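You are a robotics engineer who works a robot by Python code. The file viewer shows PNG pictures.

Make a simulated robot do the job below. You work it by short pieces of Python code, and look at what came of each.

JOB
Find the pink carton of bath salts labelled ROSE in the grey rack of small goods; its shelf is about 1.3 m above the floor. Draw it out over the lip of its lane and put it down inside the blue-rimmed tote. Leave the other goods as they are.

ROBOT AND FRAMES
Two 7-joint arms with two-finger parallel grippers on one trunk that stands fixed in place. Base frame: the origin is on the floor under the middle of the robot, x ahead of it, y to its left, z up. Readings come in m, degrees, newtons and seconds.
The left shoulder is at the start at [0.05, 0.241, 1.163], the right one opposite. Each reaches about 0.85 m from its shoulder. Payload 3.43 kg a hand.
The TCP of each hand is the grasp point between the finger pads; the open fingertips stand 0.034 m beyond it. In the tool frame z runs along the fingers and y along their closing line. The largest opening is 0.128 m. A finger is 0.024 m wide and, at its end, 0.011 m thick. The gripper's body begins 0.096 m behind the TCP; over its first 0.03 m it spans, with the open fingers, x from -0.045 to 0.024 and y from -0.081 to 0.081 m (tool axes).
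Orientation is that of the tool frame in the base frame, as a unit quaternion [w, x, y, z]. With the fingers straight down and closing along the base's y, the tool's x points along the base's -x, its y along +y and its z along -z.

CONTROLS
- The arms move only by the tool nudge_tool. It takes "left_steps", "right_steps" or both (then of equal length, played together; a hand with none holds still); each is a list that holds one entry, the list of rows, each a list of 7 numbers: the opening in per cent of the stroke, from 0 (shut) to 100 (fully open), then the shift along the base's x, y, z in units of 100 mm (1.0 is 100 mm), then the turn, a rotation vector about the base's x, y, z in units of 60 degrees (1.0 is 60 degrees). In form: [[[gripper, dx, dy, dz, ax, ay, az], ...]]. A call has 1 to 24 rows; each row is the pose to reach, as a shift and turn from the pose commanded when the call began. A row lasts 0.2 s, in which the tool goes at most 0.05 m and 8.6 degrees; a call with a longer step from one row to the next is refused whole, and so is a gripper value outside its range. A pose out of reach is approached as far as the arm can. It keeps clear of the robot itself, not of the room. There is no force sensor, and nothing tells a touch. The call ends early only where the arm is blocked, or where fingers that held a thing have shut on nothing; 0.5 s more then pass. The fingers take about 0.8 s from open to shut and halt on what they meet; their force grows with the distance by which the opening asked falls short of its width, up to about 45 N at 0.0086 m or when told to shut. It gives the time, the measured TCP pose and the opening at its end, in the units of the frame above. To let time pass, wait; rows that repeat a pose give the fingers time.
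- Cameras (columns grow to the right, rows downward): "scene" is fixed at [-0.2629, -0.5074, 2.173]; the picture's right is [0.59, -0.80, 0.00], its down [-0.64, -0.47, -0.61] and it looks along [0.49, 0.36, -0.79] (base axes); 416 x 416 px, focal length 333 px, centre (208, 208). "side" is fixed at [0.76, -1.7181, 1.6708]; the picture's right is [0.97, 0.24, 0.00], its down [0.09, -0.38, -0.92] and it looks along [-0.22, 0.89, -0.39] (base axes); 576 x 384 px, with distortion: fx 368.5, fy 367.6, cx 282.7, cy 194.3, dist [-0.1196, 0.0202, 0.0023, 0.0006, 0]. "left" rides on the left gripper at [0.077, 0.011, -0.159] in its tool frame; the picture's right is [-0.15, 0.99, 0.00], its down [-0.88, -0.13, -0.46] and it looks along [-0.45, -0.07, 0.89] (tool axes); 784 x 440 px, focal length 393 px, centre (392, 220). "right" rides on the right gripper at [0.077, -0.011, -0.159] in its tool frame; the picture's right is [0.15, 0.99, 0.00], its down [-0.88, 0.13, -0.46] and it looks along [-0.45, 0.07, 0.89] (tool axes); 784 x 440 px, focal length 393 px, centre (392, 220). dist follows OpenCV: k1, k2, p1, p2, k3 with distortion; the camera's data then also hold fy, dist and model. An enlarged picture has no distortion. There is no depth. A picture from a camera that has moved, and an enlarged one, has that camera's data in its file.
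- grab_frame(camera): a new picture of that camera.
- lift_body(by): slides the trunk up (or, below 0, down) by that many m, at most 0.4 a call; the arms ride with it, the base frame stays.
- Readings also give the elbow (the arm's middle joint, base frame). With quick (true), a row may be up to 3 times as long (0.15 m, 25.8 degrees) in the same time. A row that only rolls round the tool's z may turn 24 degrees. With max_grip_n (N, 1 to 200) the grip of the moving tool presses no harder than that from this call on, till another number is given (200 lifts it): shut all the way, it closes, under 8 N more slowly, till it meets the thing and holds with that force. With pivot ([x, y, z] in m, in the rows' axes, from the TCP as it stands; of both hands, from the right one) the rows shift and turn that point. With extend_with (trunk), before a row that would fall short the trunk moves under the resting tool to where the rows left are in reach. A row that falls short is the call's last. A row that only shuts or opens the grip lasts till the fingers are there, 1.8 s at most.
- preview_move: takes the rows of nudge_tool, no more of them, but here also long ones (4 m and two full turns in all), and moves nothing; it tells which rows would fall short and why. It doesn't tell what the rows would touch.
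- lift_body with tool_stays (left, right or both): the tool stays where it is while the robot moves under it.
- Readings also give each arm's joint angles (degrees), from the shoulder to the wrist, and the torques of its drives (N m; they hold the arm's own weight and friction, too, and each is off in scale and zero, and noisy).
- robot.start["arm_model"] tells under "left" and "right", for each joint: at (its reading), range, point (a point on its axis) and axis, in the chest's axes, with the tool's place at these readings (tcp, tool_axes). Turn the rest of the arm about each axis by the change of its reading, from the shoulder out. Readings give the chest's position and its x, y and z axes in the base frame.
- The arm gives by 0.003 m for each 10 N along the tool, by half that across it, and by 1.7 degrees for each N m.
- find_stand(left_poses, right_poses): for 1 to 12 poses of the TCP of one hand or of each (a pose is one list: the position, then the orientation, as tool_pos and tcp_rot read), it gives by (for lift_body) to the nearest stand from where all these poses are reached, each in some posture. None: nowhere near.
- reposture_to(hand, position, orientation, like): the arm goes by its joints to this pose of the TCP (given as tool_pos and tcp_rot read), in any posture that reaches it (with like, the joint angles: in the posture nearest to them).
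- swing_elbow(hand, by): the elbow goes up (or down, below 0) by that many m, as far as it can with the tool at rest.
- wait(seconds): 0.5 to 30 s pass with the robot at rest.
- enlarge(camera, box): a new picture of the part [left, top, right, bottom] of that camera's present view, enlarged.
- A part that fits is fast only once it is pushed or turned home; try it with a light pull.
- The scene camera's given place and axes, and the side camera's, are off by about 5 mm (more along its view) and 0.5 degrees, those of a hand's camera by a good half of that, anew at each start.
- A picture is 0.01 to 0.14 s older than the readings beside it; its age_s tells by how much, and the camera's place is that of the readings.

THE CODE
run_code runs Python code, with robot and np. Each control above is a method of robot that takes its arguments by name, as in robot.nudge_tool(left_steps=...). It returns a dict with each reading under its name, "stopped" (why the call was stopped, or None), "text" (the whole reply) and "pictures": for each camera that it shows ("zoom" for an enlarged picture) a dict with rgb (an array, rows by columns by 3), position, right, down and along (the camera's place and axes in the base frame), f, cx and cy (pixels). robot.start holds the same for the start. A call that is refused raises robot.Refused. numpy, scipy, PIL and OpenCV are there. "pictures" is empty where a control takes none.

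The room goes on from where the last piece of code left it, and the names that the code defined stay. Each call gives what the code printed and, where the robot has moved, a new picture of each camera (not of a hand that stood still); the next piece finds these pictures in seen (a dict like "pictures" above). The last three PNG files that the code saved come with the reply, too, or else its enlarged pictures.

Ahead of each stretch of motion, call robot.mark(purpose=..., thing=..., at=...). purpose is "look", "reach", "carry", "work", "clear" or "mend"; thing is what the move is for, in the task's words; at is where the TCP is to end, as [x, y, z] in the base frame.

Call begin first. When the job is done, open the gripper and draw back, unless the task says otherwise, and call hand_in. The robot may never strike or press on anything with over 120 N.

Request:
begin()

```text
The code runs in /workdir/runs/start0.
clock: 0.0
left_tool_pos: [0.3214, 0.3104, 1.2941]
left_tcp_rot: [-0.001, 0.0, 1.0, -0.001]
left_opening: 0.1281
left_joint angles: [-6.7, 135.8, 45.0, 89.6, 141.1, -114.3, 33.5]
left_joint torques: [5.99, 5.33, 3.81, -3.9, -0.06, -0.07, 0.06]
left_elbow: [0.092, 0.4464, 1.3937]
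right_tool_pos: [0.2961, -0.1781, 1.232]
right_tcp_rot: [0.0, 0.0, 1.0, -0.001]
right_opening: 0.1281
right_joint angles: [131.9, 42.3, -78.4, 106.5, -44.9, 115.2, -101.9]
right_joint torques: [10.47, -1.56, 4.65, -4.82, 0.05, 0.0, 0.1]
right_elbow: [0.2282, -0.4337, 1.3292]
trunk travel left (down, up): [-0.335, 0.066]
chest position: [-0.0002, 0.001, 1.1629]
chest axes: [[1.0, 0.0, 0.0], [0.0, 1.0, 0.0], [0.0, 0.0, 1.0]]
at 0 s; pictures: scene, right, left, side
```

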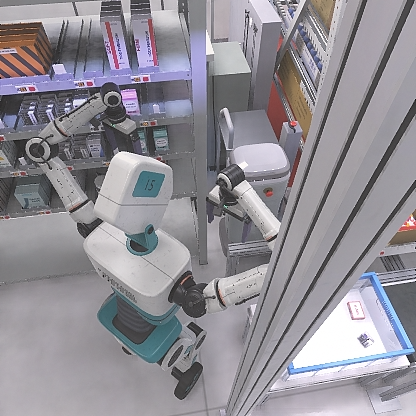

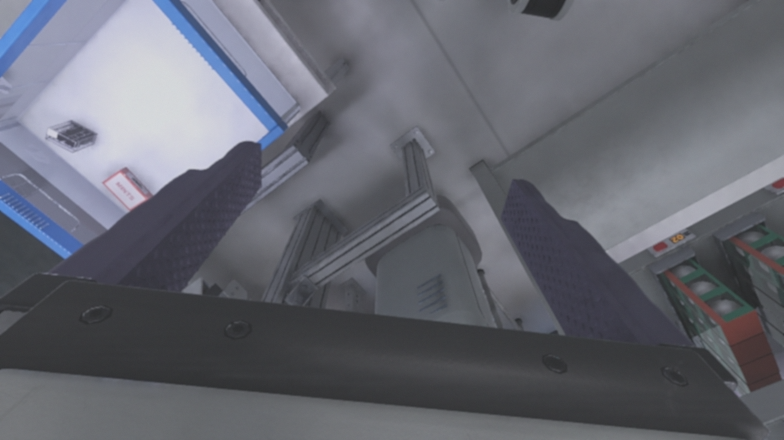

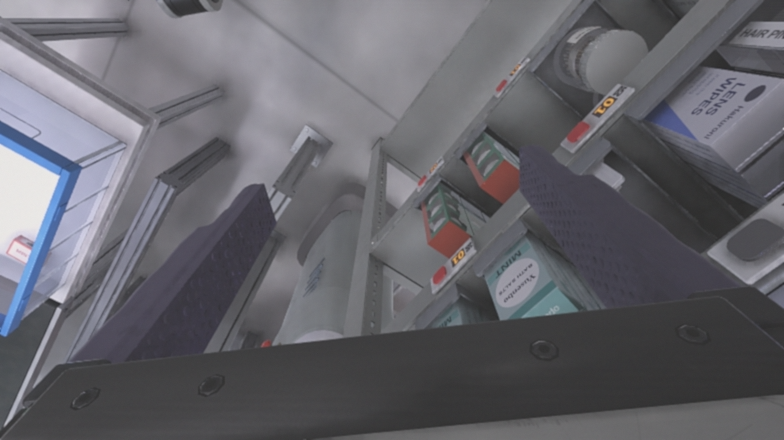

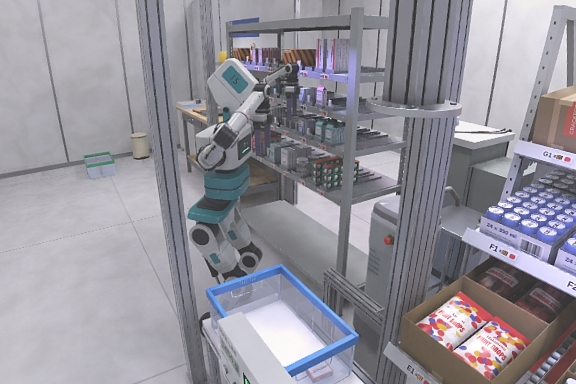

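```python
from PIL import Image
import json
print(robot.start.keys())
print(robot.start['arm_model'])
for k,p in robot.start['pictures'].items():
    print(k,{a:b for a,b in p.items() if a!='rgb'})
r1=robot.enlarge(camera='scene',box=[70,50,190,170])
r2=robot.enlarge(camera='side',box=[260,50,380,170])
r3=robot.enlarge(camera='scene',box=[0,0,220,220])
for i,r in enumerate([r1,r2,r3]):
    p=r['pictures']['zoom']; print({a:b for a,b in p.items() if a!='rgb'}, p['rgb'].shape)
    Image.fromarray(p['rgb']).save(f'z{i}.png')
```

```text
dict_keys(['stopped', 'text', 'clock', 'left_tool_pos', 'left_tcp_rot', 'left_opening', 'left_joint angles', 'left_joint torques', 'left_elbow', 'right_tool_pos', 'right_tcp_rot', 'right_opening', 'right_joint angles', 'right_joint torques', 'right_elbow', 'trunk travel left (down, up)', 'chest position', 'chest axes', 'pictures', 'arm_model'])
{'left': {'at': [-6.68, 135.78, 44.98, 89.64, 141.11, -114.29, 33.48], 'range': [[-66.0, 170.0], [-23.0, 147.0], [-147.0, 147.0], [2.0, 144.0], [-164.0, 164.0], [-115.0, 115.0], [-172.0, 172.0]], 'point': [[0.05, 0.1768, 0.0], [0.05, 0.2412, 0.0], [0.0577, 0.306, 0.0662], [0.091, 0.4472, 0.2288], [0.1656, 0.413, 0.2825], [0.3207, 0.3105, 0.3665], [0.3207, 0.3105, 0.3115]], 'axis': [[0.0, -1.0, 0.0], [0.9932, 0.0, -0.1163], [-0.0833, -0.6974, -0.7119], [0.6448, 0.507, -0.5721], [-0.7603, 0.5023, -0.4118], [-0.5512, -0.8344, -0.0001], [-0.0004, 0.0002, 1.0]], 'slides': [False, False, False, False, False, False, False], 'tcp': [0.3208, 0.3105, 0.1305], 'tool_axes': [[-1.0, -0.0004, -0.0004], [-0.0004, 1.0, -0.0002], [0.0004, -0.0002, -1.0]]}, 'right': {'at': [131.91, 42.28, -78.44, 106.47, -44.92, 115.16, -101.86], 'range': [[-66.0, 170.0], [-23.0, 147.0], [-147.0, 147.0], [2.0, 144.0], [-164.0, 164.0],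 [-115.0, 115.0], [-172.0, 172.0]], 'point': [[0.05, -0.1767, 0.0], [0.05, -0.2411, 0.0], [0.1012, -0.3037, 0.046], [0.2278, -0.4352, 0.165], [0.2583, -0.359, 0.2186], [0.2962, -0.1783, 0.3053], [0.2962, -0.1783, 0.2503]], 'axis': [[0.0, -1.0, 0.0], [0.6679, 0.0, -0.7442], [0.5506, -0.6728, 0.4942], [-0.7547, -0.1483, 0.6391], [0.186, 0.8858, 0.4252], [-0.9787, 0.2055, -0.0001], [0.0001, 0.0, -1.0]], 'slides': [False, False, False, False, False, False, False], 'tcp': [0.2962, -0.1783, 0.0693], 'tool_axes': [[-1.0, 0.0001, -0.0001], [0.0001, 1.0, 0.0], [0.0001, 0.0, -1.0]]}}
scene {'position': array([-0.2629, -0.5074,  2.173 ]), 'right': array([ 0.5944, -0.8042,  0.    ]), 'down': array([-0.6358, -0.47  , -0.6123]), 'along': array([ 0.4924,  0.3639, -0.7906]), 'f': 332.7, 'cx': 208.0, 'cy': 208.0, 'age_s': 0.111}
right {'position': array([ 0.2191, -0.1894,  1.3915]), 'right': array([-1.468e-01,  9.891e-01,  8.000e-04]), 'down': array([0.8806, 0.1304, 0.4556]), 'along': array([ 0.4506,  0.0676, -0.8902]), 'f': 393.2, 'cx': 392.0, 'cy': 220.0, 'age_s': 0.141}
left {'position': array([0.2443, 0.3225, 1.4529]), 'right': array([ 0.1468,  0.9892, -0.0014]), 'down': array([ 0.8806, -0.13  ,  0.4557]), 'along': array([ 0.4506, -0.0682, -0.8901]), 'f': 393.2, 'cx': 392.0, 'cy': 220.0, 'age_s': 0.123}
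side {'position': array([ 0.76  , -1.7181,  1.6708]), 'right': array([0.9717, 0.2364, 0.    ]), 'down': array([ 0.0928, -0.3813, -0.9198]), 'along': array([-0.2174,  0.8937, -0.3924]), 'f': 368.5, 'cx': 282.7, 'cy': 194.3, 'fy': 367.6, 'dist': array([-0.1196,  0.0202,  0.0023,  0.0006,  0.    ]), 'model': 'radial', 'age_s': 0.124}
{'position': array([-0.2629, -0.5074,  2.173 ]), 'right': array([ 0.5944, -0.8042,  0.    ]), 'down': array([-0.6358, -0.47  , -0.6123]), 'along': array([ 0.4924,  0.3639, -0.7906]), 'f': 1153.4, 'cx': 478.4, 'cy': 547.7, 'age_s': 0.111} (416, 416, 3)
{'position': array([ 0.76  , -1.7181,  1.6708]), 'right': array([0.9717, 0.2364, 0.    ]), 'down': array([ 0.0928, -0.3813, -0.9198]), 'along': array([-0.2174,  0.8937, -0.3924]), 'f': 1134.3, 'cx': 169.7, 'cy': 458.9, 'age_s': 0.124} (384, 576, 3)
{'position': array([-0.2629, -0.5074,  2.173 ]), 'right': array([ 0.5944, -0.8042,  0.    ]), 'down': array([-0.6358, -0.47  , -0.6123]), 'along': array([ 0.4924,  0.3639, -0.7906]), 'f': 629.1, 'cx': 393.3, 'cy': 393.3, 'age_s': 0.111} (416, 416, 3)
at 0 s; pictures: z0.png, z1.png, z2.png
```

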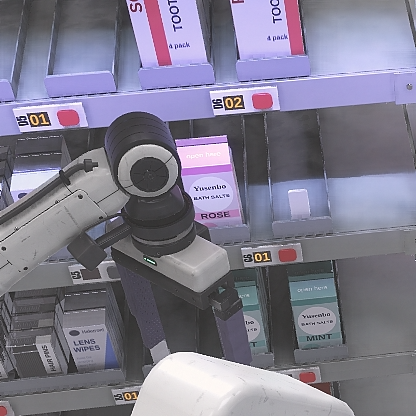

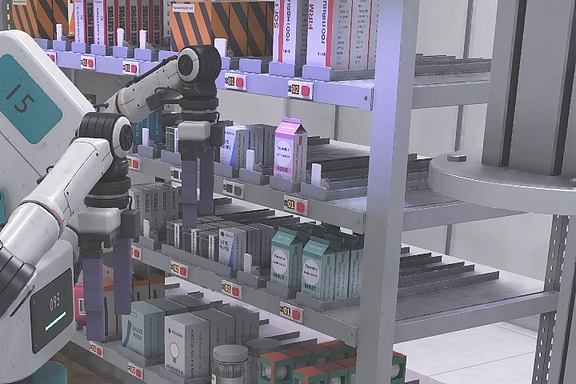

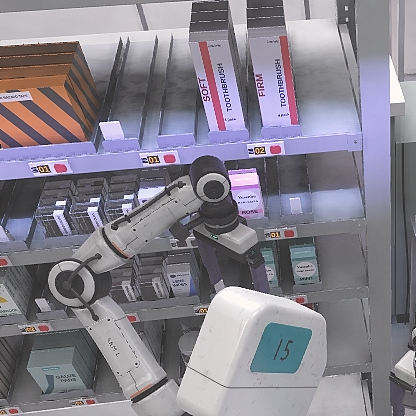

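```python
def zoom(cam,box,name,scale=2):
    r=robot.enlarge(camera=cam,box=box); p=r['pictures']['zoom']
    im=Image.fromarray(p['rgb']); im=im.resize((im.width*scale,im.height*scale),Image.LANCZOS); im.save(name+'.png')
    q=dict(p); q['f']=p['f']*scale; q['cx']=p['cx']*scale; q['cy']=p['cy']*scale; q['rgb']=np.array(im)
    print(name,{a:b for a,b in q.items() if a!='rgb'}, q['rgb'].shape)
    return q
A=zoom('scene',[100,70,170,140],'A')
B=zoom('side',[295,70,367,118],'B')
```

```text
A {'position': array([-0.2629, -0.5074,  2.173 ]), 'right': array([ 0.5944, -0.8042,  0.    ]), 'down': array([-0.6358, -0.47  , -0.6123]), 'along': array([ 0.4924,  0.3639, -0.7906]), 'f': 3954.6, 'cx': 1283.6, 'cy': 1640.2, 'age_s': 0.111} (832, 832, 3)
B {'position': array([ 0.76  , -1.7181,  1.6708]), 'right': array([0.9717, 0.2364, 0.    ]), 'down': array([ 0.0928, -0.3813, -0.9198]), 'along': array([-0.2174,  0.8937, -0.3924]), 'f': 5612.8, 'cx': -174.4, 'cy': 1941.0, 'age_s': 0.124} (768, 1152, 3)
at 0 s; pictures: A.png, B.png
```

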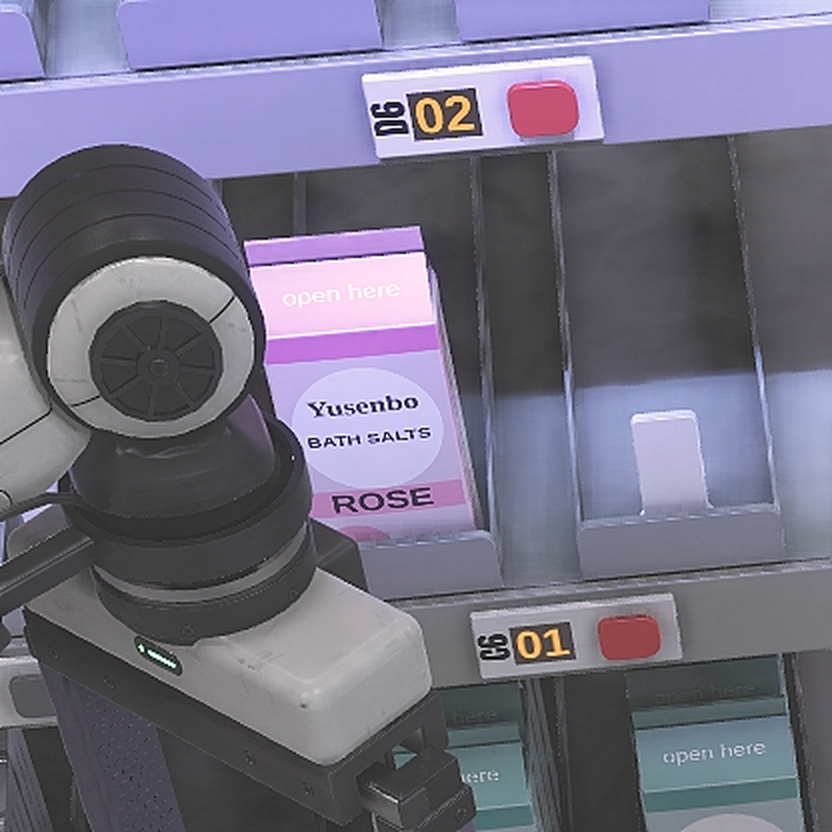

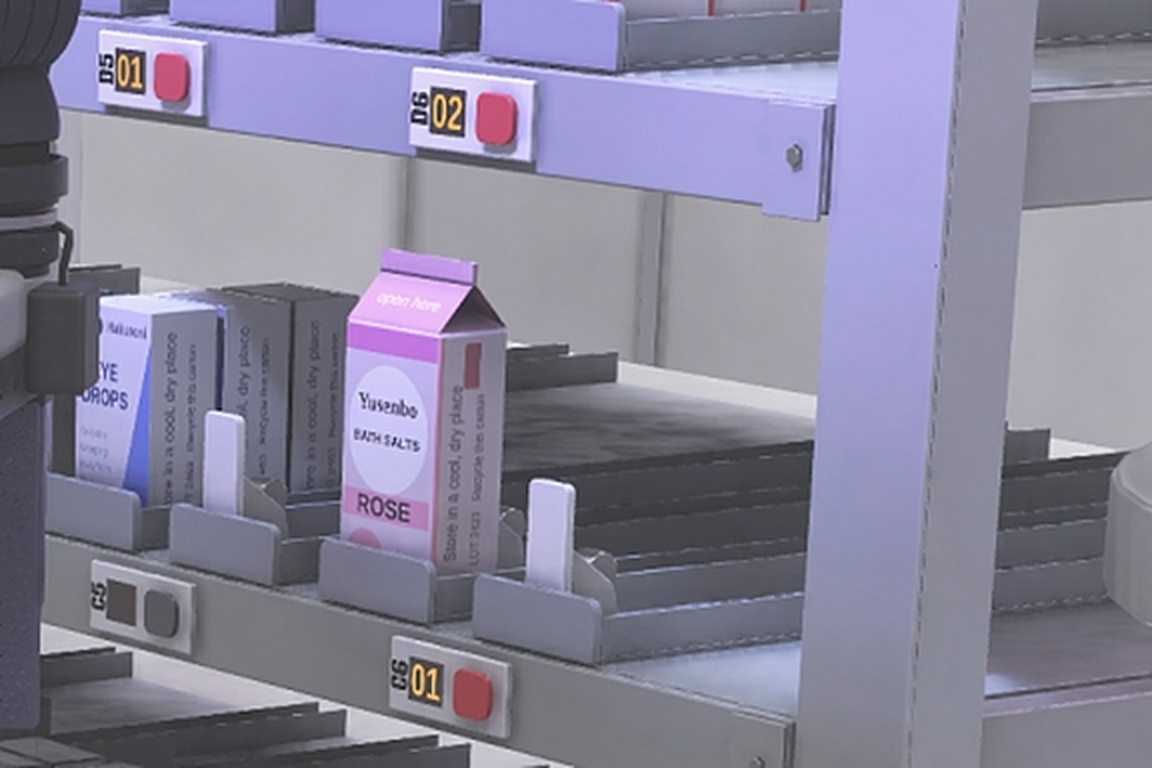

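```python
np.set_printoptions(precision=4,suppress=True)
import cv2
def ray(p,uv):
    if 'dist' in p and p.get('dist') is not None:
        K=np.array([[p['f'],0,p['cx']],[0,p.get('fy',p['f']),p['cy']],[0,0,1]])
        x,y=cv2.undistortPoints(np.array([[uv]],float),K,np.array(p['dist']))[0,0]
    else:
        x=(uv[0]-p['cx'])/p['f']; y=(uv[1]-p['cy'])/p['f']
    d=np.array(p['along'])+x*np.array(p['right'])+y*np.array(p['down'])
    return np.array(p['position']),d/np.linalg.norm(d)
def tri(*obs):
    M=np.zeros((3,3));b=np.zeros(3);rs=[]
    for p,uv in obs:
        o,d=ray(p,uv);P=np.eye(3)-np.outer(d,d);M+=P;b+=P@o;rs.append((o,P))
    X=np.linalg.solve(M,b)
    return X,[round(float(np.linalg.norm(P@(X-o))),4) for o,P in rs]
def proj(p,X):
    v=np.array(X)-np.array(p['position'])
    z=v@p['along'];x=v@p['right']/z;y=v@p['down']/z
    if 'dist' in p:
        k1,k2,p1,p2,k3=p['dist'];r2=x*x+y*y;s=1+k1*r2+k2*r2*r2
        x,y=x*s+2*p1*x*y+p2*(r2+2*x*x),y*s+p1*(r2+2*y*y)+2*p2*x*y
    return np.array([p['cx']+p['f']*x,p['cy']+p.get('fy',p['f'])*y])
def onz(p,uv,z):
    o,d=ray(p,uv);return o+d*(z-o[2])/d[2]
pts={'finR':((419,227),(476,262)),'finL':((244,241),(383,249)),'bodyFTR':((436,324),(443,334)),
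'lipTR':((493,531),(433,561)),'lipBR':((501,587),(431,622)),'nlipTL':((578,522),(476,574)),'nlipTR':((779,505),(601,600)),'nlipBR':((786,560),(598,664)),
'C6TL':((471,611),(392,636)),'C6TR':((674,594),(508,662)),'C6BR':((680,660),(505,737)),
'D6TL':((362,75),(413,67)),'D6TR':((592,57),(534,81)),'D6BR':((603,139),(531,162)),'D6BL':((377,158),(410,146)),
'pushTL':((630,414),(530,480)),'pushTR':((695,411),(570,485))}
W={}
for k,(a,b) in pts.items():
    W[k],e=tri((A,a),(B,b));print(k,W[k],e)
C=zoom('scene',[260,250,416,406],'C')
D=zoom('side',[180,240,396,384],'D')
```

```text
finR [0.4916 0.4007 1.4348] [0.0049, 0.0049]
finL [0.4519 0.4405 1.4344] [0.0054, 0.0054]
bodyFTR [0.4817 0.3892 1.4097] [0.004, 0.004]
lipTR [0.483  0.3823 1.3298] [0.0047, 0.0047]
lipBR [0.4827 0.3831 1.307 ] [0.0041, 0.0041]
nlipTL [0.5024 0.3609 1.3301] [0.0057, 0.0057]
nlipTR [0.5525 0.3131 1.3298] [0.0045, 0.0045]
nlipBR [0.5526 0.3129 1.3071] [0.0043, 0.0043]
C6TL [0.4691 0.3858 1.302 ] [0.0057, 0.0057]
C6TR [0.5182 0.3353 1.3029] [0.005, 0.005]
C6BR [0.5178 0.3365 1.275 ] [0.0042, 0.0042]
D6TL [0.4681 0.3857 1.5038] [0.0055, 0.0055]
D6TR [0.5175 0.3359 1.5039] [0.0054, 0.0054]
D6BR [0.5176 0.3363 1.4765] [0.005, 0.005]
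D6BL [0.4679 0.386  1.4763] [0.0051, 0.0051]
pushTL [0.5221 0.3485 1.3667] [0.0063, 0.0063]
pushTR [0.5377 0.3329 1.367 ] [0.0052, 0.0052]
C {'position': array([-0.2629, -0.5074,  2.173 ]), 'right': array([ 0.5944, -0.8042,  0.    ]), 'down': array([-0.6358, -0.47  , -0.6123]), 'along': array([ 0.4924,  0.3639, -0.7906]), 'f': 1774.6, 'cx': -277.4, 'cy': -224.0, 'age_s': 0.111} (832, 832, 3)
D {'position': array([ 0.76  , -1.7181,  1.6708]), 'right': array([0.9717, 0.2364, 0.    ]), 'down': array([ 0.0928, -0.3813, -0.9198]), 'along': array([-0.2174,  0.8937, -0.3924]), 'f': 1861.8, 'cx': 547.8, 'cy': -231.8, 'age_s': 0.124} (768, 1152, 3)
at 0 s; pictures: C.png, D.png
```

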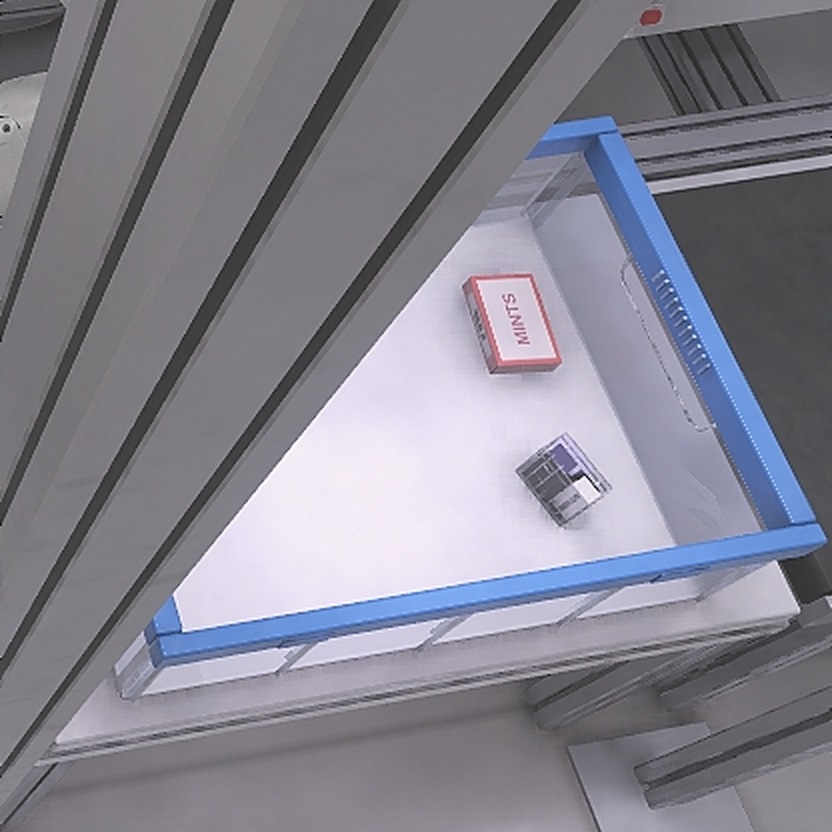

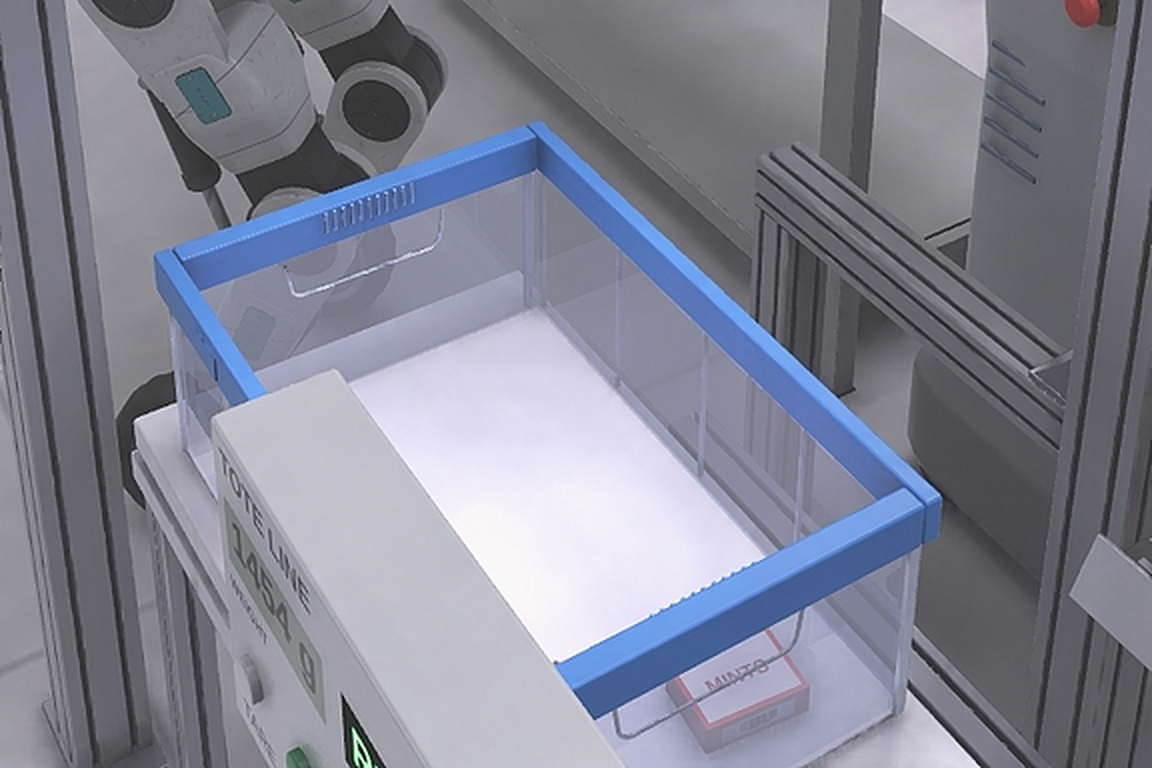

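```python
S=robot.start['pictures']
print('farR',tri((C,(612,117)),(D,(941,497))))
print('nearL',tri((C,(157,655)),(D,(156,254))))
print('mints',tri((C,(516,320)),(D,(737,679)),(S['right'],(127,190))))
print('farL',tri((D,(538,121)),(S['right'],(284,127)),(S['left'],(79,167))))
E=zoom('right',[0,0,392,280],'E')
F=zoom('left',[0,40,300,360],'F')
G=zoom('side',[130,0,576,384],'G')
```

```text
farR (array([ 0.7947, -0.7157,  0.7265]), [0.0058, 0.0058])
nearL (array([ 0.1638, -0.5963,  0.7198]), [0.0028, 0.0028])
mints (array([ 0.6635, -0.7423,  0.5502]), [0.0077, 0.0026, 0.0056])
farL (array([ 0.4129, -0.3401,  0.713 ]), [0.0051, 0.009, 0.0076])
E {'position': array([ 0.2191, -0.1894,  1.3915]), 'right': array([-0.1468,  0.9891,  0.0008]), 'down': array([0.8806, 0.1304, 0.4556]), 'along': array([ 0.4506,  0.0676, -0.8902]), 'f': 1235.6, 'cx': 1232.0, 'cy': 691.4, 'age_s': 0.141} (880, 1568, 3)
F {'position': array([0.2443, 0.3225, 1.4529]), 'right': array([ 0.1468,  0.9892, -0.0014]), 'down': array([ 0.8806, -0.13  ,  0.4557]), 'along': array([ 0.4506, -0.0682, -0.8901]), 'f': 1081.2, 'cx': 1078.0, 'cy': 495.0, 'age_s': 0.123} (880, 1568, 3)
G {'position': array([ 0.76  , -1.7181,  1.6708]), 'right': array([0.9717, 0.2364, 0.    ]), 'down': array([ 0.0928, -0.3813, -0.9198]), 'along': array([-0.2174,  0.8937, -0.3924]), 'f': 654.8, 'cx': 556.8, 'cy': 392.2, 'age_s': 0.124} (768, 1152, 3)
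at 0 s; pictures: E.png, F.png, G.png
```

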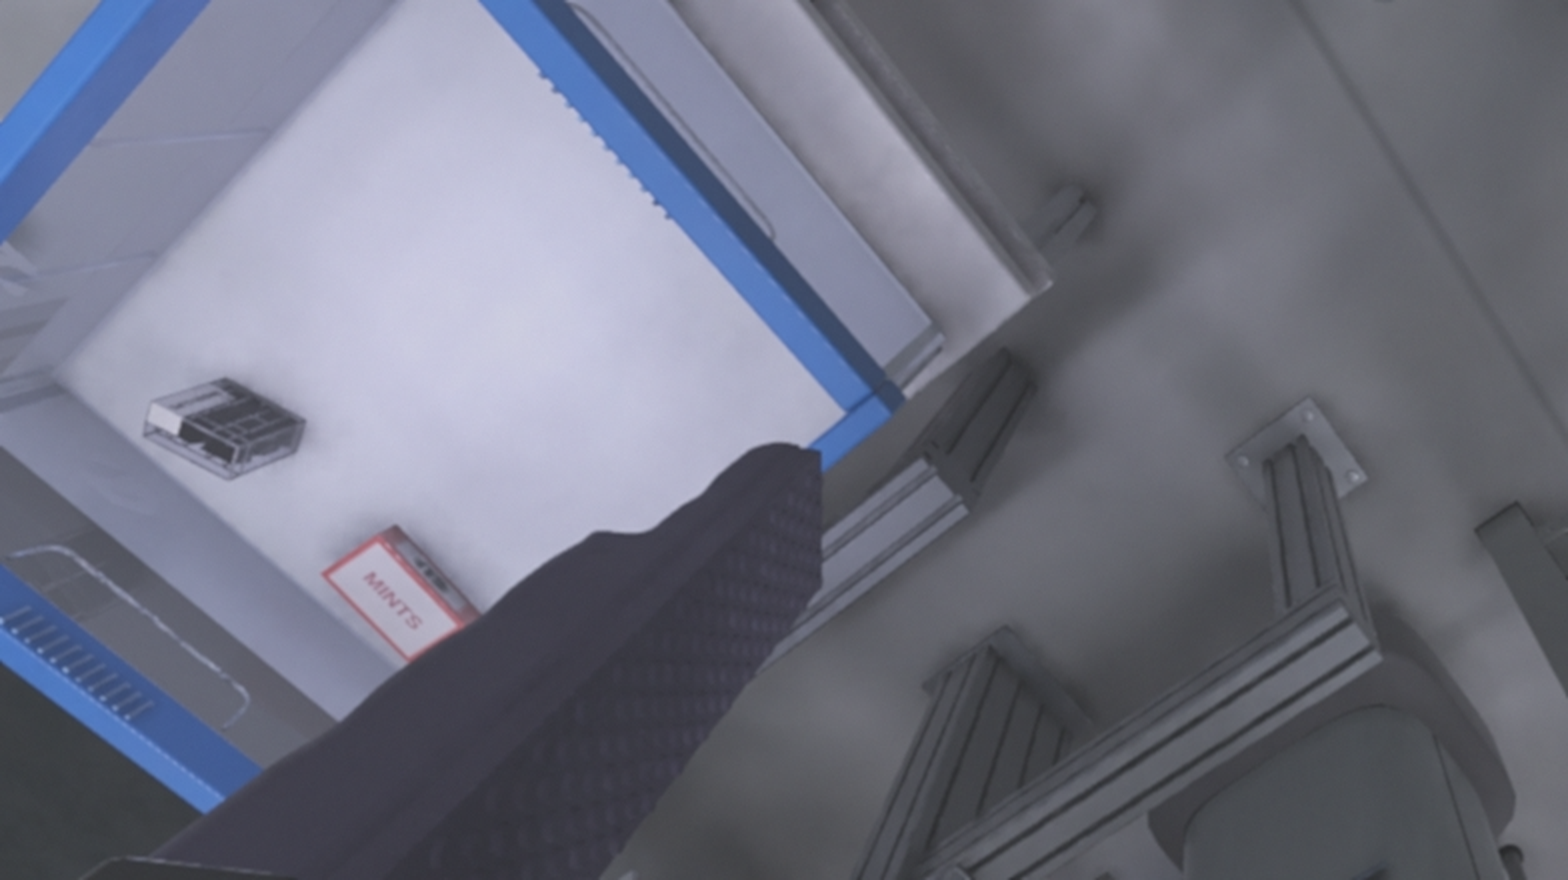

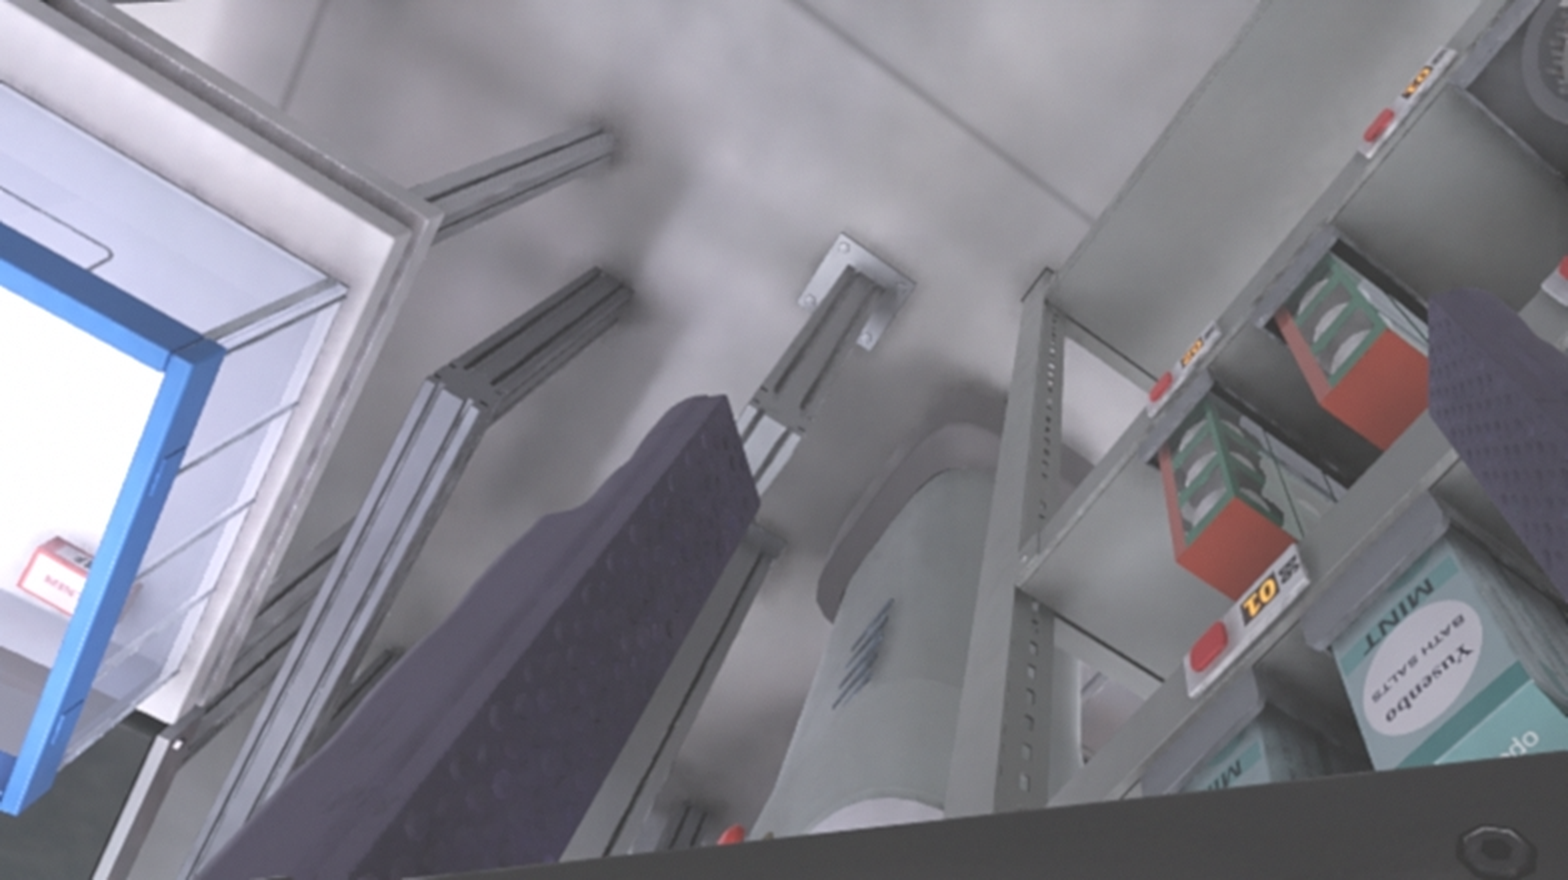

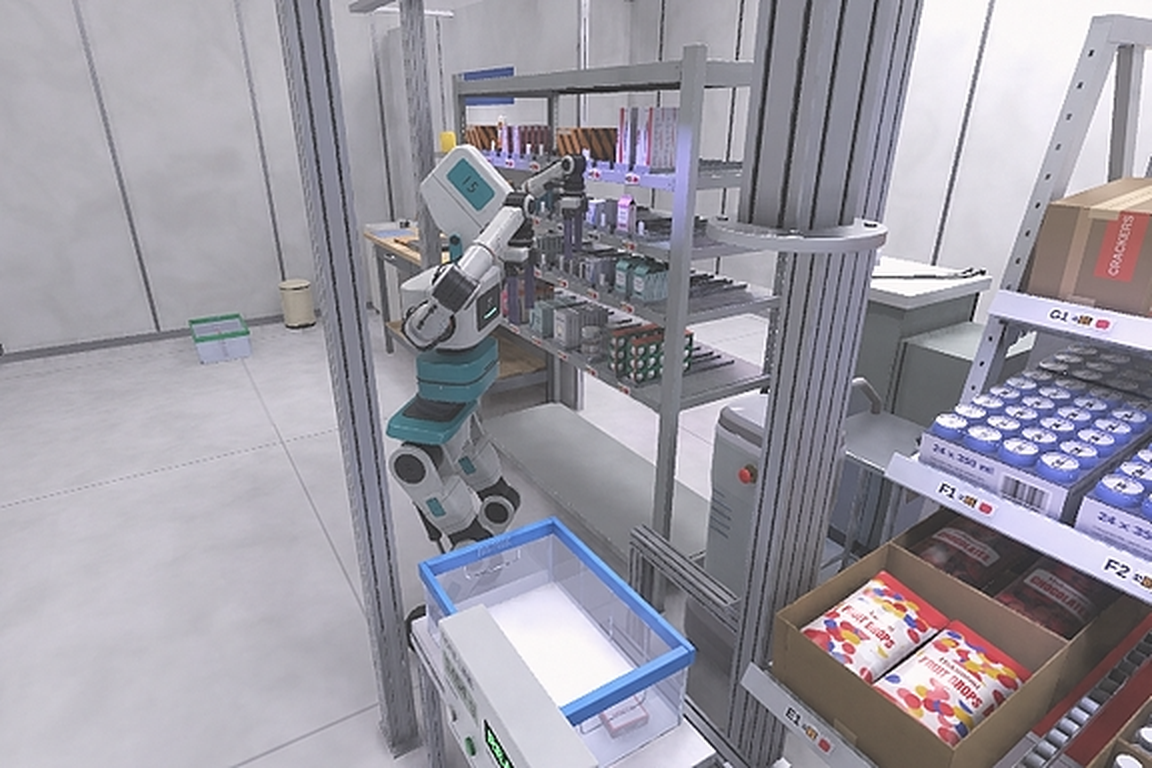

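```python
from scipy.spatial.transform import Rotation as R, Slerp
s2=np.sqrt(.5); N=np.array([s2,s2,0]); T=np.array([s2,-s2,0]); Z=np.array([0,0,1.])
def ntz(X): X=np.array(X); return np.array([X@N,X@T,X[2]])
def P(n,t,z): return n*N+t*T+z*Z
def q2R(q): return R.from_quat([q[1],q[2],q[3],q[0]])
def R2q(r): x,y,z,w=r.as_quat(); return [float(w),float(x),float(y),float(z)]
def frame(z,x):
    z=np.array(z,float);z/=np.linalg.norm(z);x=np.array(x,float);x-=z*(x@z);x/=np.linalg.norm(x)
    return R.from_matrix(np.c_[x,np.cross(z,x),z])
def rows(p0,r0,poses):
    out=[];pp,rr=np.array(p0),r0;mx=[0,0]
    for g,p,r in poses:
        out.append([float(g)]+[float(v) for v in (np.array(p)-p0)*10]+[float(v) for v in np.degrees((r*r0.inv()).as_rotvec())/60])
        mx=[max(mx[0],np.linalg.norm(p-pp)),max(mx[1],np.degrees((r*rr.inv()).magnitude()))];pp,rr=p,r
    print('rows',len(out),'max step',np.round(mx,4))
    return [out]
def ease(u,a=0.25):
    u=np.clip(u,0,1);v=1/(1-a)
    return v*u*u/(2*a) if u<a else (1-v*(1-u)**2/(2*a) if u>1-a else v*(u-a/2))
for k in W: print(k,ntz(W[k]))
st=robot.start
pR=np.array(st['right_tool_pos']);rR=q2R(st['right_tcp_rot']);pL=np.array(st['left_tool_pos']);rL=q2R(st['left_tcp_rot'])
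Rg=frame(N,-Z)
pre=P(0.51,0.036,1.37); gr=P(0.613,0.036,1.37)
Rp=frame(-Z,-T); pl=P(-0.125,0.69,0.56)
print(robot.find_stand(right_poses=[list(pre)+R2q(Rg),list(gr)+R2q(Rg),list(gr+0.03*Z)+R2q(Rg)])['text'])
print(robot.find_stand(right_poses=[list(pl)+R2q(Rp)])['text'])
def approach(pre,n=20):
    w0=pR-0.236*rR.apply([0,0,1]);w1=pre-0.236*N
    sl=Slerp([0,1],R.concatenate([rR,Rg]));Rs=[];Ls=[]
    for i in range(1,n+1):
        u=ease(i/n);r=sl(u);w=w0+(w1-w0)*u+np.array([0.02,0,0])*np.sin(np.pi*u)
        Rs.append((100-25*u,w+0.236*r.apply([0,0,1]),r))
        v=ease(i/11);Ls.append((100,pL+(np.array([0.14,0.47,1.19])-pL)*v,rL))
    return Ls,Rs
Ls,Rs=approach(pre)
lr=rows(pL,rL,Ls);rr=rows(pR,rR,Rs)
print(robot.preview_move(left_steps=lr,right_steps=rr))
ex=[(75,gr,Rg),(75,gr+0.03*Z,Rg),(75,pre+0.03*Z,Rg)]
print(robot.preview_move(left_steps=rows(pL,rL,Ls+[Ls[-1]]*3),right_steps=rows(pR,rR,Rs+ex))['text'])
```

```text
finR [0.6309 0.0643 1.4348]
finL [0.631  0.008  1.4344]
bodyFTR [0.6158 0.0654 1.4097]
lipTR [0.6118 0.0712 1.3298]
lipBR [0.6122 0.0705 1.307 ]
nlipTL [0.6104 0.1    1.3301]
nlipTR [0.6121 0.1693 1.3298]
nlipBR [0.612  0.1695 1.3071]
C6TL [0.6045 0.0589 1.302 ]
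C6TR [0.6035 0.1293 1.3029]
C6BR [0.6041 0.1282 1.275 ]
D6TL [0.6038 0.0583 1.5038]
D6TR [0.6034 0.1285 1.5039]
D6BR [0.6038 0.1282 1.4765]
D6BL [0.6038 0.0579 1.4763]
pushTL [0.6157 0.1227 1.3667]
pushTR [0.6155 0.1448 1.367 ]
by: None
by: -0.3
rows 20 max step [0.0319 0.    ]
rows 20 max step [0.0399 6.5641]
{'stopped': None, 'text': "right hand would fall short: row 17, 18, 19, 20 (row 17: the arm would meet the robot's body; short by 0.003 m and 1.0 degrees; no clear posture reaches the last pose from here; it does with the tool turned by [-8.0, 7.0, 11.0] degrees about the base axes; with extend_with the robot looks for a place from which the rows are in reach)", 'right hand would fall short': "row 17, 18, 19, 20 (row 17: the arm would meet the robot's body; short by 0.003 m and 1.0 degrees; no clear posture reaches the last pose from here; it does with the tool turned by [-8.0, 7.0, 11.0] degrees about the base axes; with extend_with the robot looks for a place from which the rows are in reach)", 'pictures': {}}
rows 23 max step [0.0319 0.    ]
rows 23 max step [0.103  6.5641]
right hand would fall short: row 17, 18, 19, 20, 21, 22, 23 (row 17: the arm would meet the robot's body; short by 0.003 m and 1.0 degrees; no clear posture reaches the last pose from here; it does with the tool turned by [-8.0, 7.0, 11.0] degrees about the base axes; with extend_with the robot looks for a place from which the rows are in reach)
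at 0 s; pictures: scene, side
```

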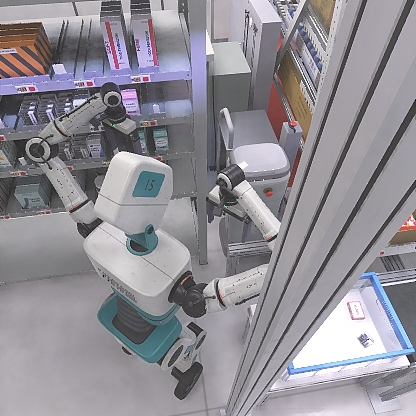

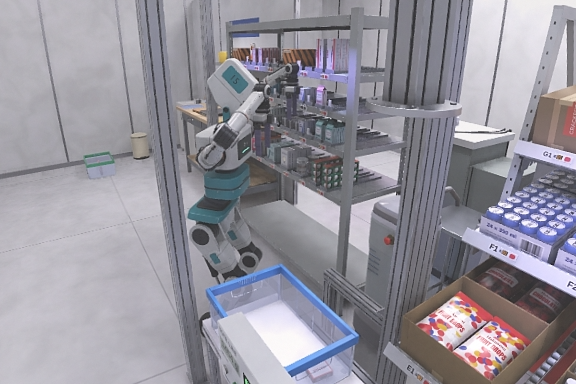

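```python
AM=st['arm_model']
def fk(side,q,chest=(0,0.001,1.163)):
    m=AM[side];Rr=R.identity();t=np.zeros(3);pts=[]
    for i in range(7):
        p=np.array(m['point'][i]);a=np.array(m['axis'][i])
        pts.append(Rr.apply(p)+t+chest)
        Ri=R.from_rotvec(a/np.linalg.norm(a)*np.radians(q[i]-m['at'][i]))
        t=Rr.apply(p-Ri.apply(p))+t;Rr=Rr*Ri
    return Rr.apply(m['tcp'])+t+chest,Rr*R.from_matrix(np.array(m['tool_axes']).T),np.array(pts)
p,r,pp=fk('right',st['right_joint angles']);print(p,pp)
for q4 in (2,10,20,40,60):
    q=list(st['right_joint angles']);q[3]=q4;pp=fk('right',q)[2];print(q4,np.linalg.norm(pp[5]-pp[1]))
def Rgr(yaw,pitch,up=False):
    z=R.from_rotvec(Z*np.radians(yaw)).apply(N*np.cos(np.radians(pitch))-Z*np.sin(np.radians(pitch)))
    return frame(z,Z if up else -Z)
import time
t0=time.time()
for yaw in (0,10,20):
  for pitch in (-15,0,15):
    o=[]
    for pos in (P(0.56,0.036,1.37),gr,P(0.55,0.036,1.40)):
        o.append(robot.find_stand(right_poses=[list(pos)+R2q(Rgr(yaw,pitch))])['text'])
    print(yaw,pitch,o,round(time.time()-t0))
```

```text
[ 0.296  -0.1775  1.2323] [[ 0.05   -0.1757  1.163 ]
 [ 0.05   -0.2401  1.163 ]
 [ 0.1012 -0.3027  1.209 ]
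 [ 0.2278 -0.4343  1.3279]
 [ 0.2582 -0.3581  1.3816]
 [ 0.296  -0.1774  1.4683]
 [ 0.296  -0.1774  1.4133]]
2 0.6105597832731555
10 0.6111197728426861
20 0.6076351118911039
40 0.5868579982940865
60 0.5482552508082613
0 -15 ['by: None', 'by: None', 'by: None'] 0
0 0 ['by: None', 'by: None', 'by: None'] 0
0 15 ['by: None', 'by: None', 'by: None'] 1
10 -15 ['by: None', 'by: None', 'by: None'] 1
10 0 ['by: None', 'by: None', 'by: None'] 1
10 15 ['by: None', 'by: None', 'by: None'] 1
20 -15 ['by: None', 'by: None', 'by: None'] 1
20 0 ['by: None', 'by: None', 'by: None'] 1
20 15 ['by: None', 'by: None', 'by: None'] 2
at 0 s; pictures: scene, side
```

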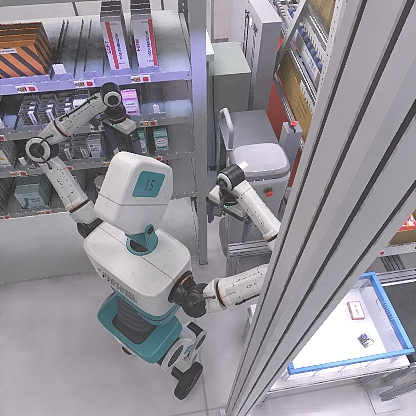

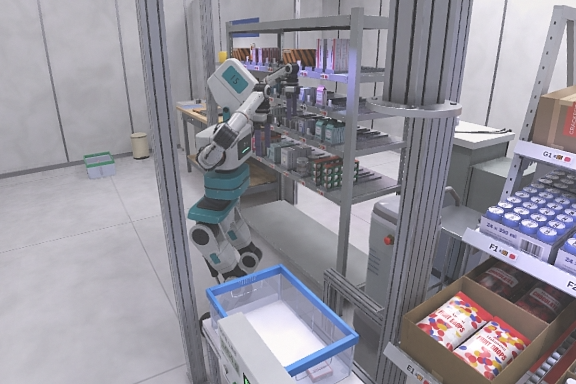

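```python
import io,contextlib
def rowsq(*a):
    with contextlib.redirect_stdout(io.StringIO()): return rows(*a)
Lpark=np.array([0.14,0.47,1.19])
def approach(pre,Rg,n=18,bulge=0.02,g=75):
    w0=pR-0.236*rR.apply([0,0,1]);w1=pre-0.236*Rg.apply([0,0,1])
    sl=Slerp([0,1],R.concatenate([rR,Rg]));Rs=[];Ls=[]
    for i in range(1,n+1):
        u=ease(i/n);r=sl(u);w=w0+(w1-w0)*u+np.array([bulge,0,0])*np.sin(np.pi*u)
        Rs.append((100-(100-g)*u,w+0.236*r.apply([0,0,1]),r))
        v=ease(i/11);Ls.append((100,pL+(Lpark-pL)*v,rL))
    return Ls,Rs
for yaw in (0,8):
  for pitch in (-10,0,10):
    Rq=Rgr(yaw,pitch)
    Ls,Rs=approach(P(0.555,0.036,1.37),Rq)
    ex=[(75,P(0.585,0.036,1.37),Rq),(75,gr,Rq),(75,gr+0.03*Z,Rq),(75,P(0.585,0.036,1.40),Rq),(75,P(0.555,0.036,1.40),Rq)]
    print(yaw,pitch,robot.preview_move(left_steps=rowsq(pL,rL,Ls+[Ls[-1]]*5),right_steps=rowsq(pR,rR,Rs+ex))['text'])
    print('   ',robot.find_stand(left_poses=[list(Lpark)+R2q(rL)],right_poses=[list(gr)+R2q(Rq)])['text'])
```

```text
0 -10 right hand would fall short: row 15, 16, 17, 18, 19, 20, 21, 22, 23 (row 15: the arm would meet the robot's body; short by 0.033 m and 6.0 degrees; no clear posture reaches the last pose from here; it does with the tool turned by [-4.0, -4.0, 30.0] degrees about the base axes; with extend_with the robot looks for a place from which the rows are in reach)
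    by: None
0 0 right hand would fall short: row 15, 16, 17, 18, 19, 20, 21, 22, 23 (row 15: the arm would meet the robot's body; short by 0.034 m and 6.0 degrees; no clear posture reaches the last pose from here; it does with the tool turned by [0.0, 0.0, 30.0] degrees about the base axes; with extend_with the robot looks for a place from which the rows are in reach)
    by: None
0 10 right hand would fall short: row 15, 16, 17, 18, 19, 20, 21, 22, 23 (row 15: the arm would meet the robot's body; short by 0.031 m and 5.0 degrees; no clear posture reaches the last pose from here; it does with the tool turned by [18.0, -12.0, 21.0] degrees about the base axes; with extend_with the robot looks for a place from which the rows are in reach)
    by: None
8 -10 right hand would fall short: row 16, 17, 18, 19, 20, 21, 22, 23 (row 16: the arm would meet the robot's body; short by 0.023 m and 5.0 degrees; no clear posture reaches the last pose from here; it does with the tool turned by [-2.0, -2.0, 15.0] degrees about the base axes; with extend_with the robot looks for a place from which the rows are in reach)
    by: None
8 0 right hand would fall short: row 16, 17, 18, 19, 20, 21, 22, 23 (row 16: the arm would meet the robot's body; short by 0.023 m and 4.0 degrees; no clear posture reaches the last pose from here; it does with the tool turned by [0.0, 0.0, 30.0] degrees about the base axes; with extend_with the robot looks for a place from which the rows are in reach)
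    by: None
8 10 right hand would fall short: row 15, 16, 17, 18, 19, 20, 21, 22, 23 (row 15: the arm would meet the robot's body; short by 0.017 m and 3.0 degrees; no clear posture reaches the last pose from here; it does with the tool turned by [19.0, -10.0, 21.0] degrees about the base axes; with extend_with the robot looks for a place from which the rows are in reach)
    by: None
at 0 s; pictures: scene, side
```

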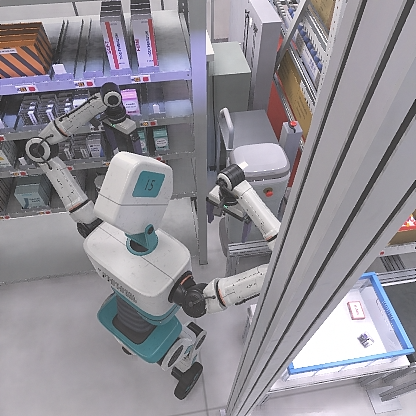

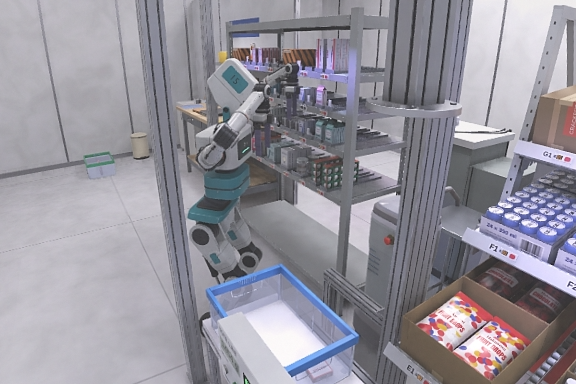

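```python
for pitch in (-30,30,45):
    print('right pitch',pitch,robot.find_stand(left_poses=[list(Lpark)+R2q(rL)],right_poses=[list(gr)+R2q(Rgr(0,pitch))])['text'])
for pitch in (45,70,89):
    z=T*np.cos(np.radians(pitch))-Z*np.sin(np.radians(pitch))
    print('left in tote',pitch,robot.find_stand(left_poses=[list(P(-0.05,0.64,0.60))+R2q(frame(z,-T))])['text'])
pre=P(0.52,0.036,1.357);gr=P(0.625,0.036,1.357)
sl=Slerp([0,1],R.concatenate([rL,Rg]));n=16
Ls=[(100-30*ease(i/n),pL+(pre-pL)*ease(i/n),sl(ease(i/n))) for i in range(1,n+1)]
Rh=frame([0,-1,0],-Z);H=np.array([0.31,-0.15,1.08])
ex=[(70,gr,Rg),(70,gr+0.03*Z,Rg),(70,P(0.55,0.036,1.387),Rg),(70,np.array([0.43,0.15,1.25]),frame([1,-0.3,0],-Z)),(70,H,Rh)]
print(robot.preview_move(left_steps=rows(pL,rL,Ls+ex))['text'])
rows(pL,rL,Ls)
print(robot.find_stand(left_poses=[list(H)+R2q(Rh)],right_poses=[list(H+0.025*Z)+R2q(rR)])['text'])
for tt in (0.66,0.69):
    print(robot.find_stand(right_poses=[list(P(-0.125,tt,0.60))+R2q(rR)])['text'])
```

```text
right pitch -30 by: None
right pitch 30 by: None
right pitch 45 by: None
left in tote 45 by: None
left in tote 70 by: None
left in tote 89 by: None
rows 21 max step [ 0.3651 73.3008]
left hand would fall short: row 20, 21 (row 20: joint 4 at its end (1 is at the shoulder); short by 0.135 m and 36.0 degrees; another posture of the arm reaches the last pose; with extend_with the robot looks for a place from which the rows are in reach)
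rows 16 max step [0.0084 8.2134]
by: 0.0
by: -0.2
by: -0.3
at 0 s; pictures: scene, side
```

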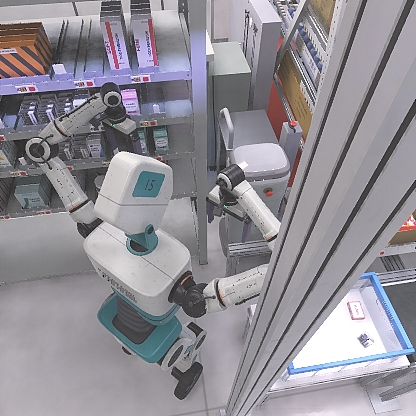

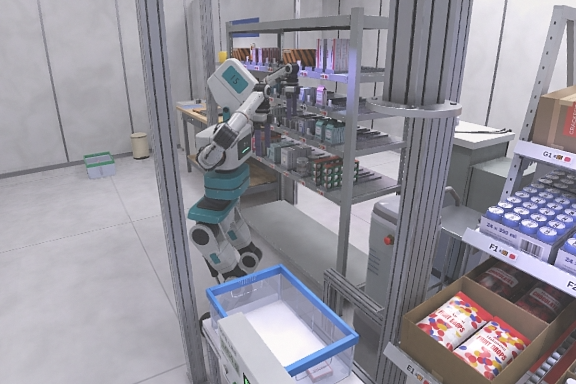

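```python
def wpath(p0,r0,p1,r1,us,g0,g1=None,bulge=np.zeros(3)):
    g1=g0 if g1 is None else g1
    w0=p0-0.236*r0.apply([0,0,1]);w1=p1-0.236*r1.apply([0,0,1]);sl=Slerp([0,1],R.concatenate([r0,r1]));o=[]
    for u in us:
        r=sl(u);o.append((g0+(g1-g0)*u,w0+(w1-w0)*u+bulge*np.sin(np.pi*u)+0.236*r.apply([0,0,1]),r))
    return o
ex=[(70,gr,Rg),(70,gr+0.03*Z,Rg),(70,P(0.55,0.036,1.387),Rg)]+wpath(P(0.55,0.036,1.387),Rg,H,Rh,[.2,.4,.6,.8,1],70,bulge=np.array([0.01,0,0]))
for e in ex: print(e[1],ntz(e[1]))
print(robot.preview_move(left_steps=rows(pL,rL,Ls+ex))['text'])
for g,p,r in Ls:
    pts=np.array([[x,y,z] for x,y,z in [(0.012,0.08,0.034),(-0.012,0.08,0.034),(0.012,-0.08,0.034),(-0.012,-0.08,0.034),(-0.045,0.085,-0.096),(-0.045,-0.085,-0.096),(0.1,0.03,-0.14)]])
    print(round(max((p+r.apply(pts))@N),3),end=' ')
```

```text
[0.4674 0.4165 1.357 ] [0.625 0.036 1.357]
[0.4674 0.4165 1.387 ] [0.625 0.036 1.387]
[0.4144 0.3635 1.387 ] [0.55  0.036 1.387]
[0.4903 0.2474 1.3256] [0.5216 0.1718 1.3256]
[0.5151 0.1154 1.2642] [0.4458 0.2826 1.2642]
[ 0.4854 -0.0085  1.2028] [0.3373 0.3493 1.2028]
[ 0.4105 -0.1022  1.1414] [0.218  0.3625 1.1414]
[ 0.31 -0.15  1.08] [0.1131 0.3253 1.08  ]
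rows 24 max step [ 0.1517 27.    ]
left hand would fall short: row 23, 24 (row 23: joint 1, 2 at its end (1 is at the shoulder); short by 0.023 m and 4.0 degrees; another posture of the arm reaches the last pose; with extend_with the robot looks for a place from which the rows are in reach)
0.538 0.535 0.53 0.526 0.532 0.537 0.541 0.545 0.547 0.55 0.551 0.553 0.553 0.554 0.554 0.554
at 0 s; pictures: scene, side
```

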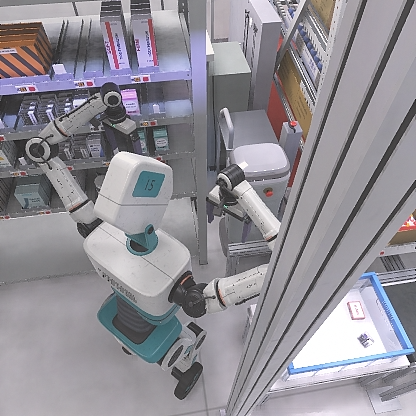

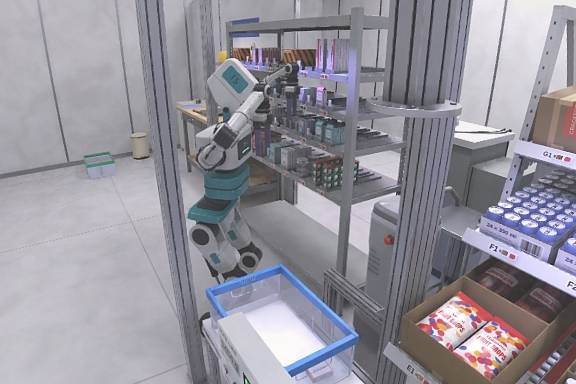

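```python
Lc=[Ls[i] for i in (3,5,7,9,11,15)]
for a in (-90,-70):
  for Hh in ([0.33,-0.10,1.10],[0.33,-0.05,1.10],[0.33,-0.10,1.17],[0.36,-0.03,1.12],[0.38,0.0,1.10]):
    Hh=np.array(Hh);Rh_=frame([np.cos(np.radians(a)),np.sin(np.radians(a)),0],-Z);Rr_=R.from_rotvec(Z*np.radians(a+90))*rR
    us=np.linspace(0,1,11)[1:]
    ex=[(45,gr,Rg),(45,gr+0.03*Z,Rg),(45,P(0.55,0.036,1.387),Rg)]+wpath(P(0.55,0.036,1.387),Rg,Hh,Rh_,us,45,bulge=np.array([0.01,0,0]))
    LL=Lc+ex+[ex[-1]]*2
    RR=[(100,pR,rR)]*9+wpath(pR,rR,Hh+0.13*Z,Rr_,us,100,50)+[(50,Hh+0.07*Z,Rr_),(50,Hh+0.025*Z,Rr_)]
    print(a,Hh,robot.preview_move(left_steps=rowsq(pL,rL,LL),right_steps=rowsq(pR,rR,RR))['text'][:330])
```

```text
-90 [ 0.33 -0.1   1.1 ] left hand would fall short: row 19, 20, 21 (row 19: joint 1, 2, 7 at its end (1 is at the shoulder); short by 0.019 m and 5.0 degrees; another posture of the arm reaches the last pose; with extend_with the robot looks for a place from which the rows are in reach)
-90 [ 0.33 -0.05  1.1 ] left hand would fall short: row 19, 20, 21 (row 19: joint 1, 7 at its end (1 is at the shoulder); short by 0.047 m and 13.0 degrees; another posture of the arm reaches the last pose; with extend_with the robot looks for a place from which the rows are in reach)
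-90 [ 0.33 -0.1   1.17] left hand would fall short: row 19, 20, 21 (row 19: joint 1, 7 at its end (1 is at the shoulder); short by 0.025 m and 7.0 degrees; another posture of the arm reaches the last pose; with extend_with the robot looks for a place from which the rows are in reach)
-90 [ 0.36 -0.03  1.12] left hand would fall short: row 18, 19, 20, 21 (row 18: joint 1, 7 at its end (1 is at the shoulder); short by 0.017 m and 5.0 degrees; another posture of the arm reaches the last pose; with extend_with the robot looks for a place from which the rows are in reach)
-90 [0.38 0.   1.1 ] left hand would fall short: row 18, 19, 20, 21 (row 18: joint 1, 7 at its end (1 is at the shoulder); short by 0.041 m and 12.0 degrees; another posture of the arm reaches the last pose; with extend_with the robot looks for a place from which the rows are in reach)
-70 [ 0.33 -0.1   1.1 ] left hand would fall short: row 19, 20, 21 (row 19: joint 1, 2, 4 at its end (1 is at the shoulder); short by 0.062 m and 12.0 degrees; another posture of the arm reaches the last pose; with extend_with the robot looks for a place from which the rows are in reach)
-70 [ 0.33 -0.05  1.1 ] left hand would fall short: row 15, 16, 17, 18, 19, 20, 21 (row 15: joint 4 at its end (1 is at the shoulder); short by 0.039 m and 8.0 degrees; the last pose is in reach with the trunk moved by 0.05 m; with extend_with the robot looks for a place from which the rows are in reach)
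-70 [ 0.33 -0.1   1.17] every row is in reach
-70 [ 0.36 -0.03  1.12] every row is in reach
-70 [0.38 0.   1.1 ] every row is in reach
at 0 s; pictures: scene, side
```

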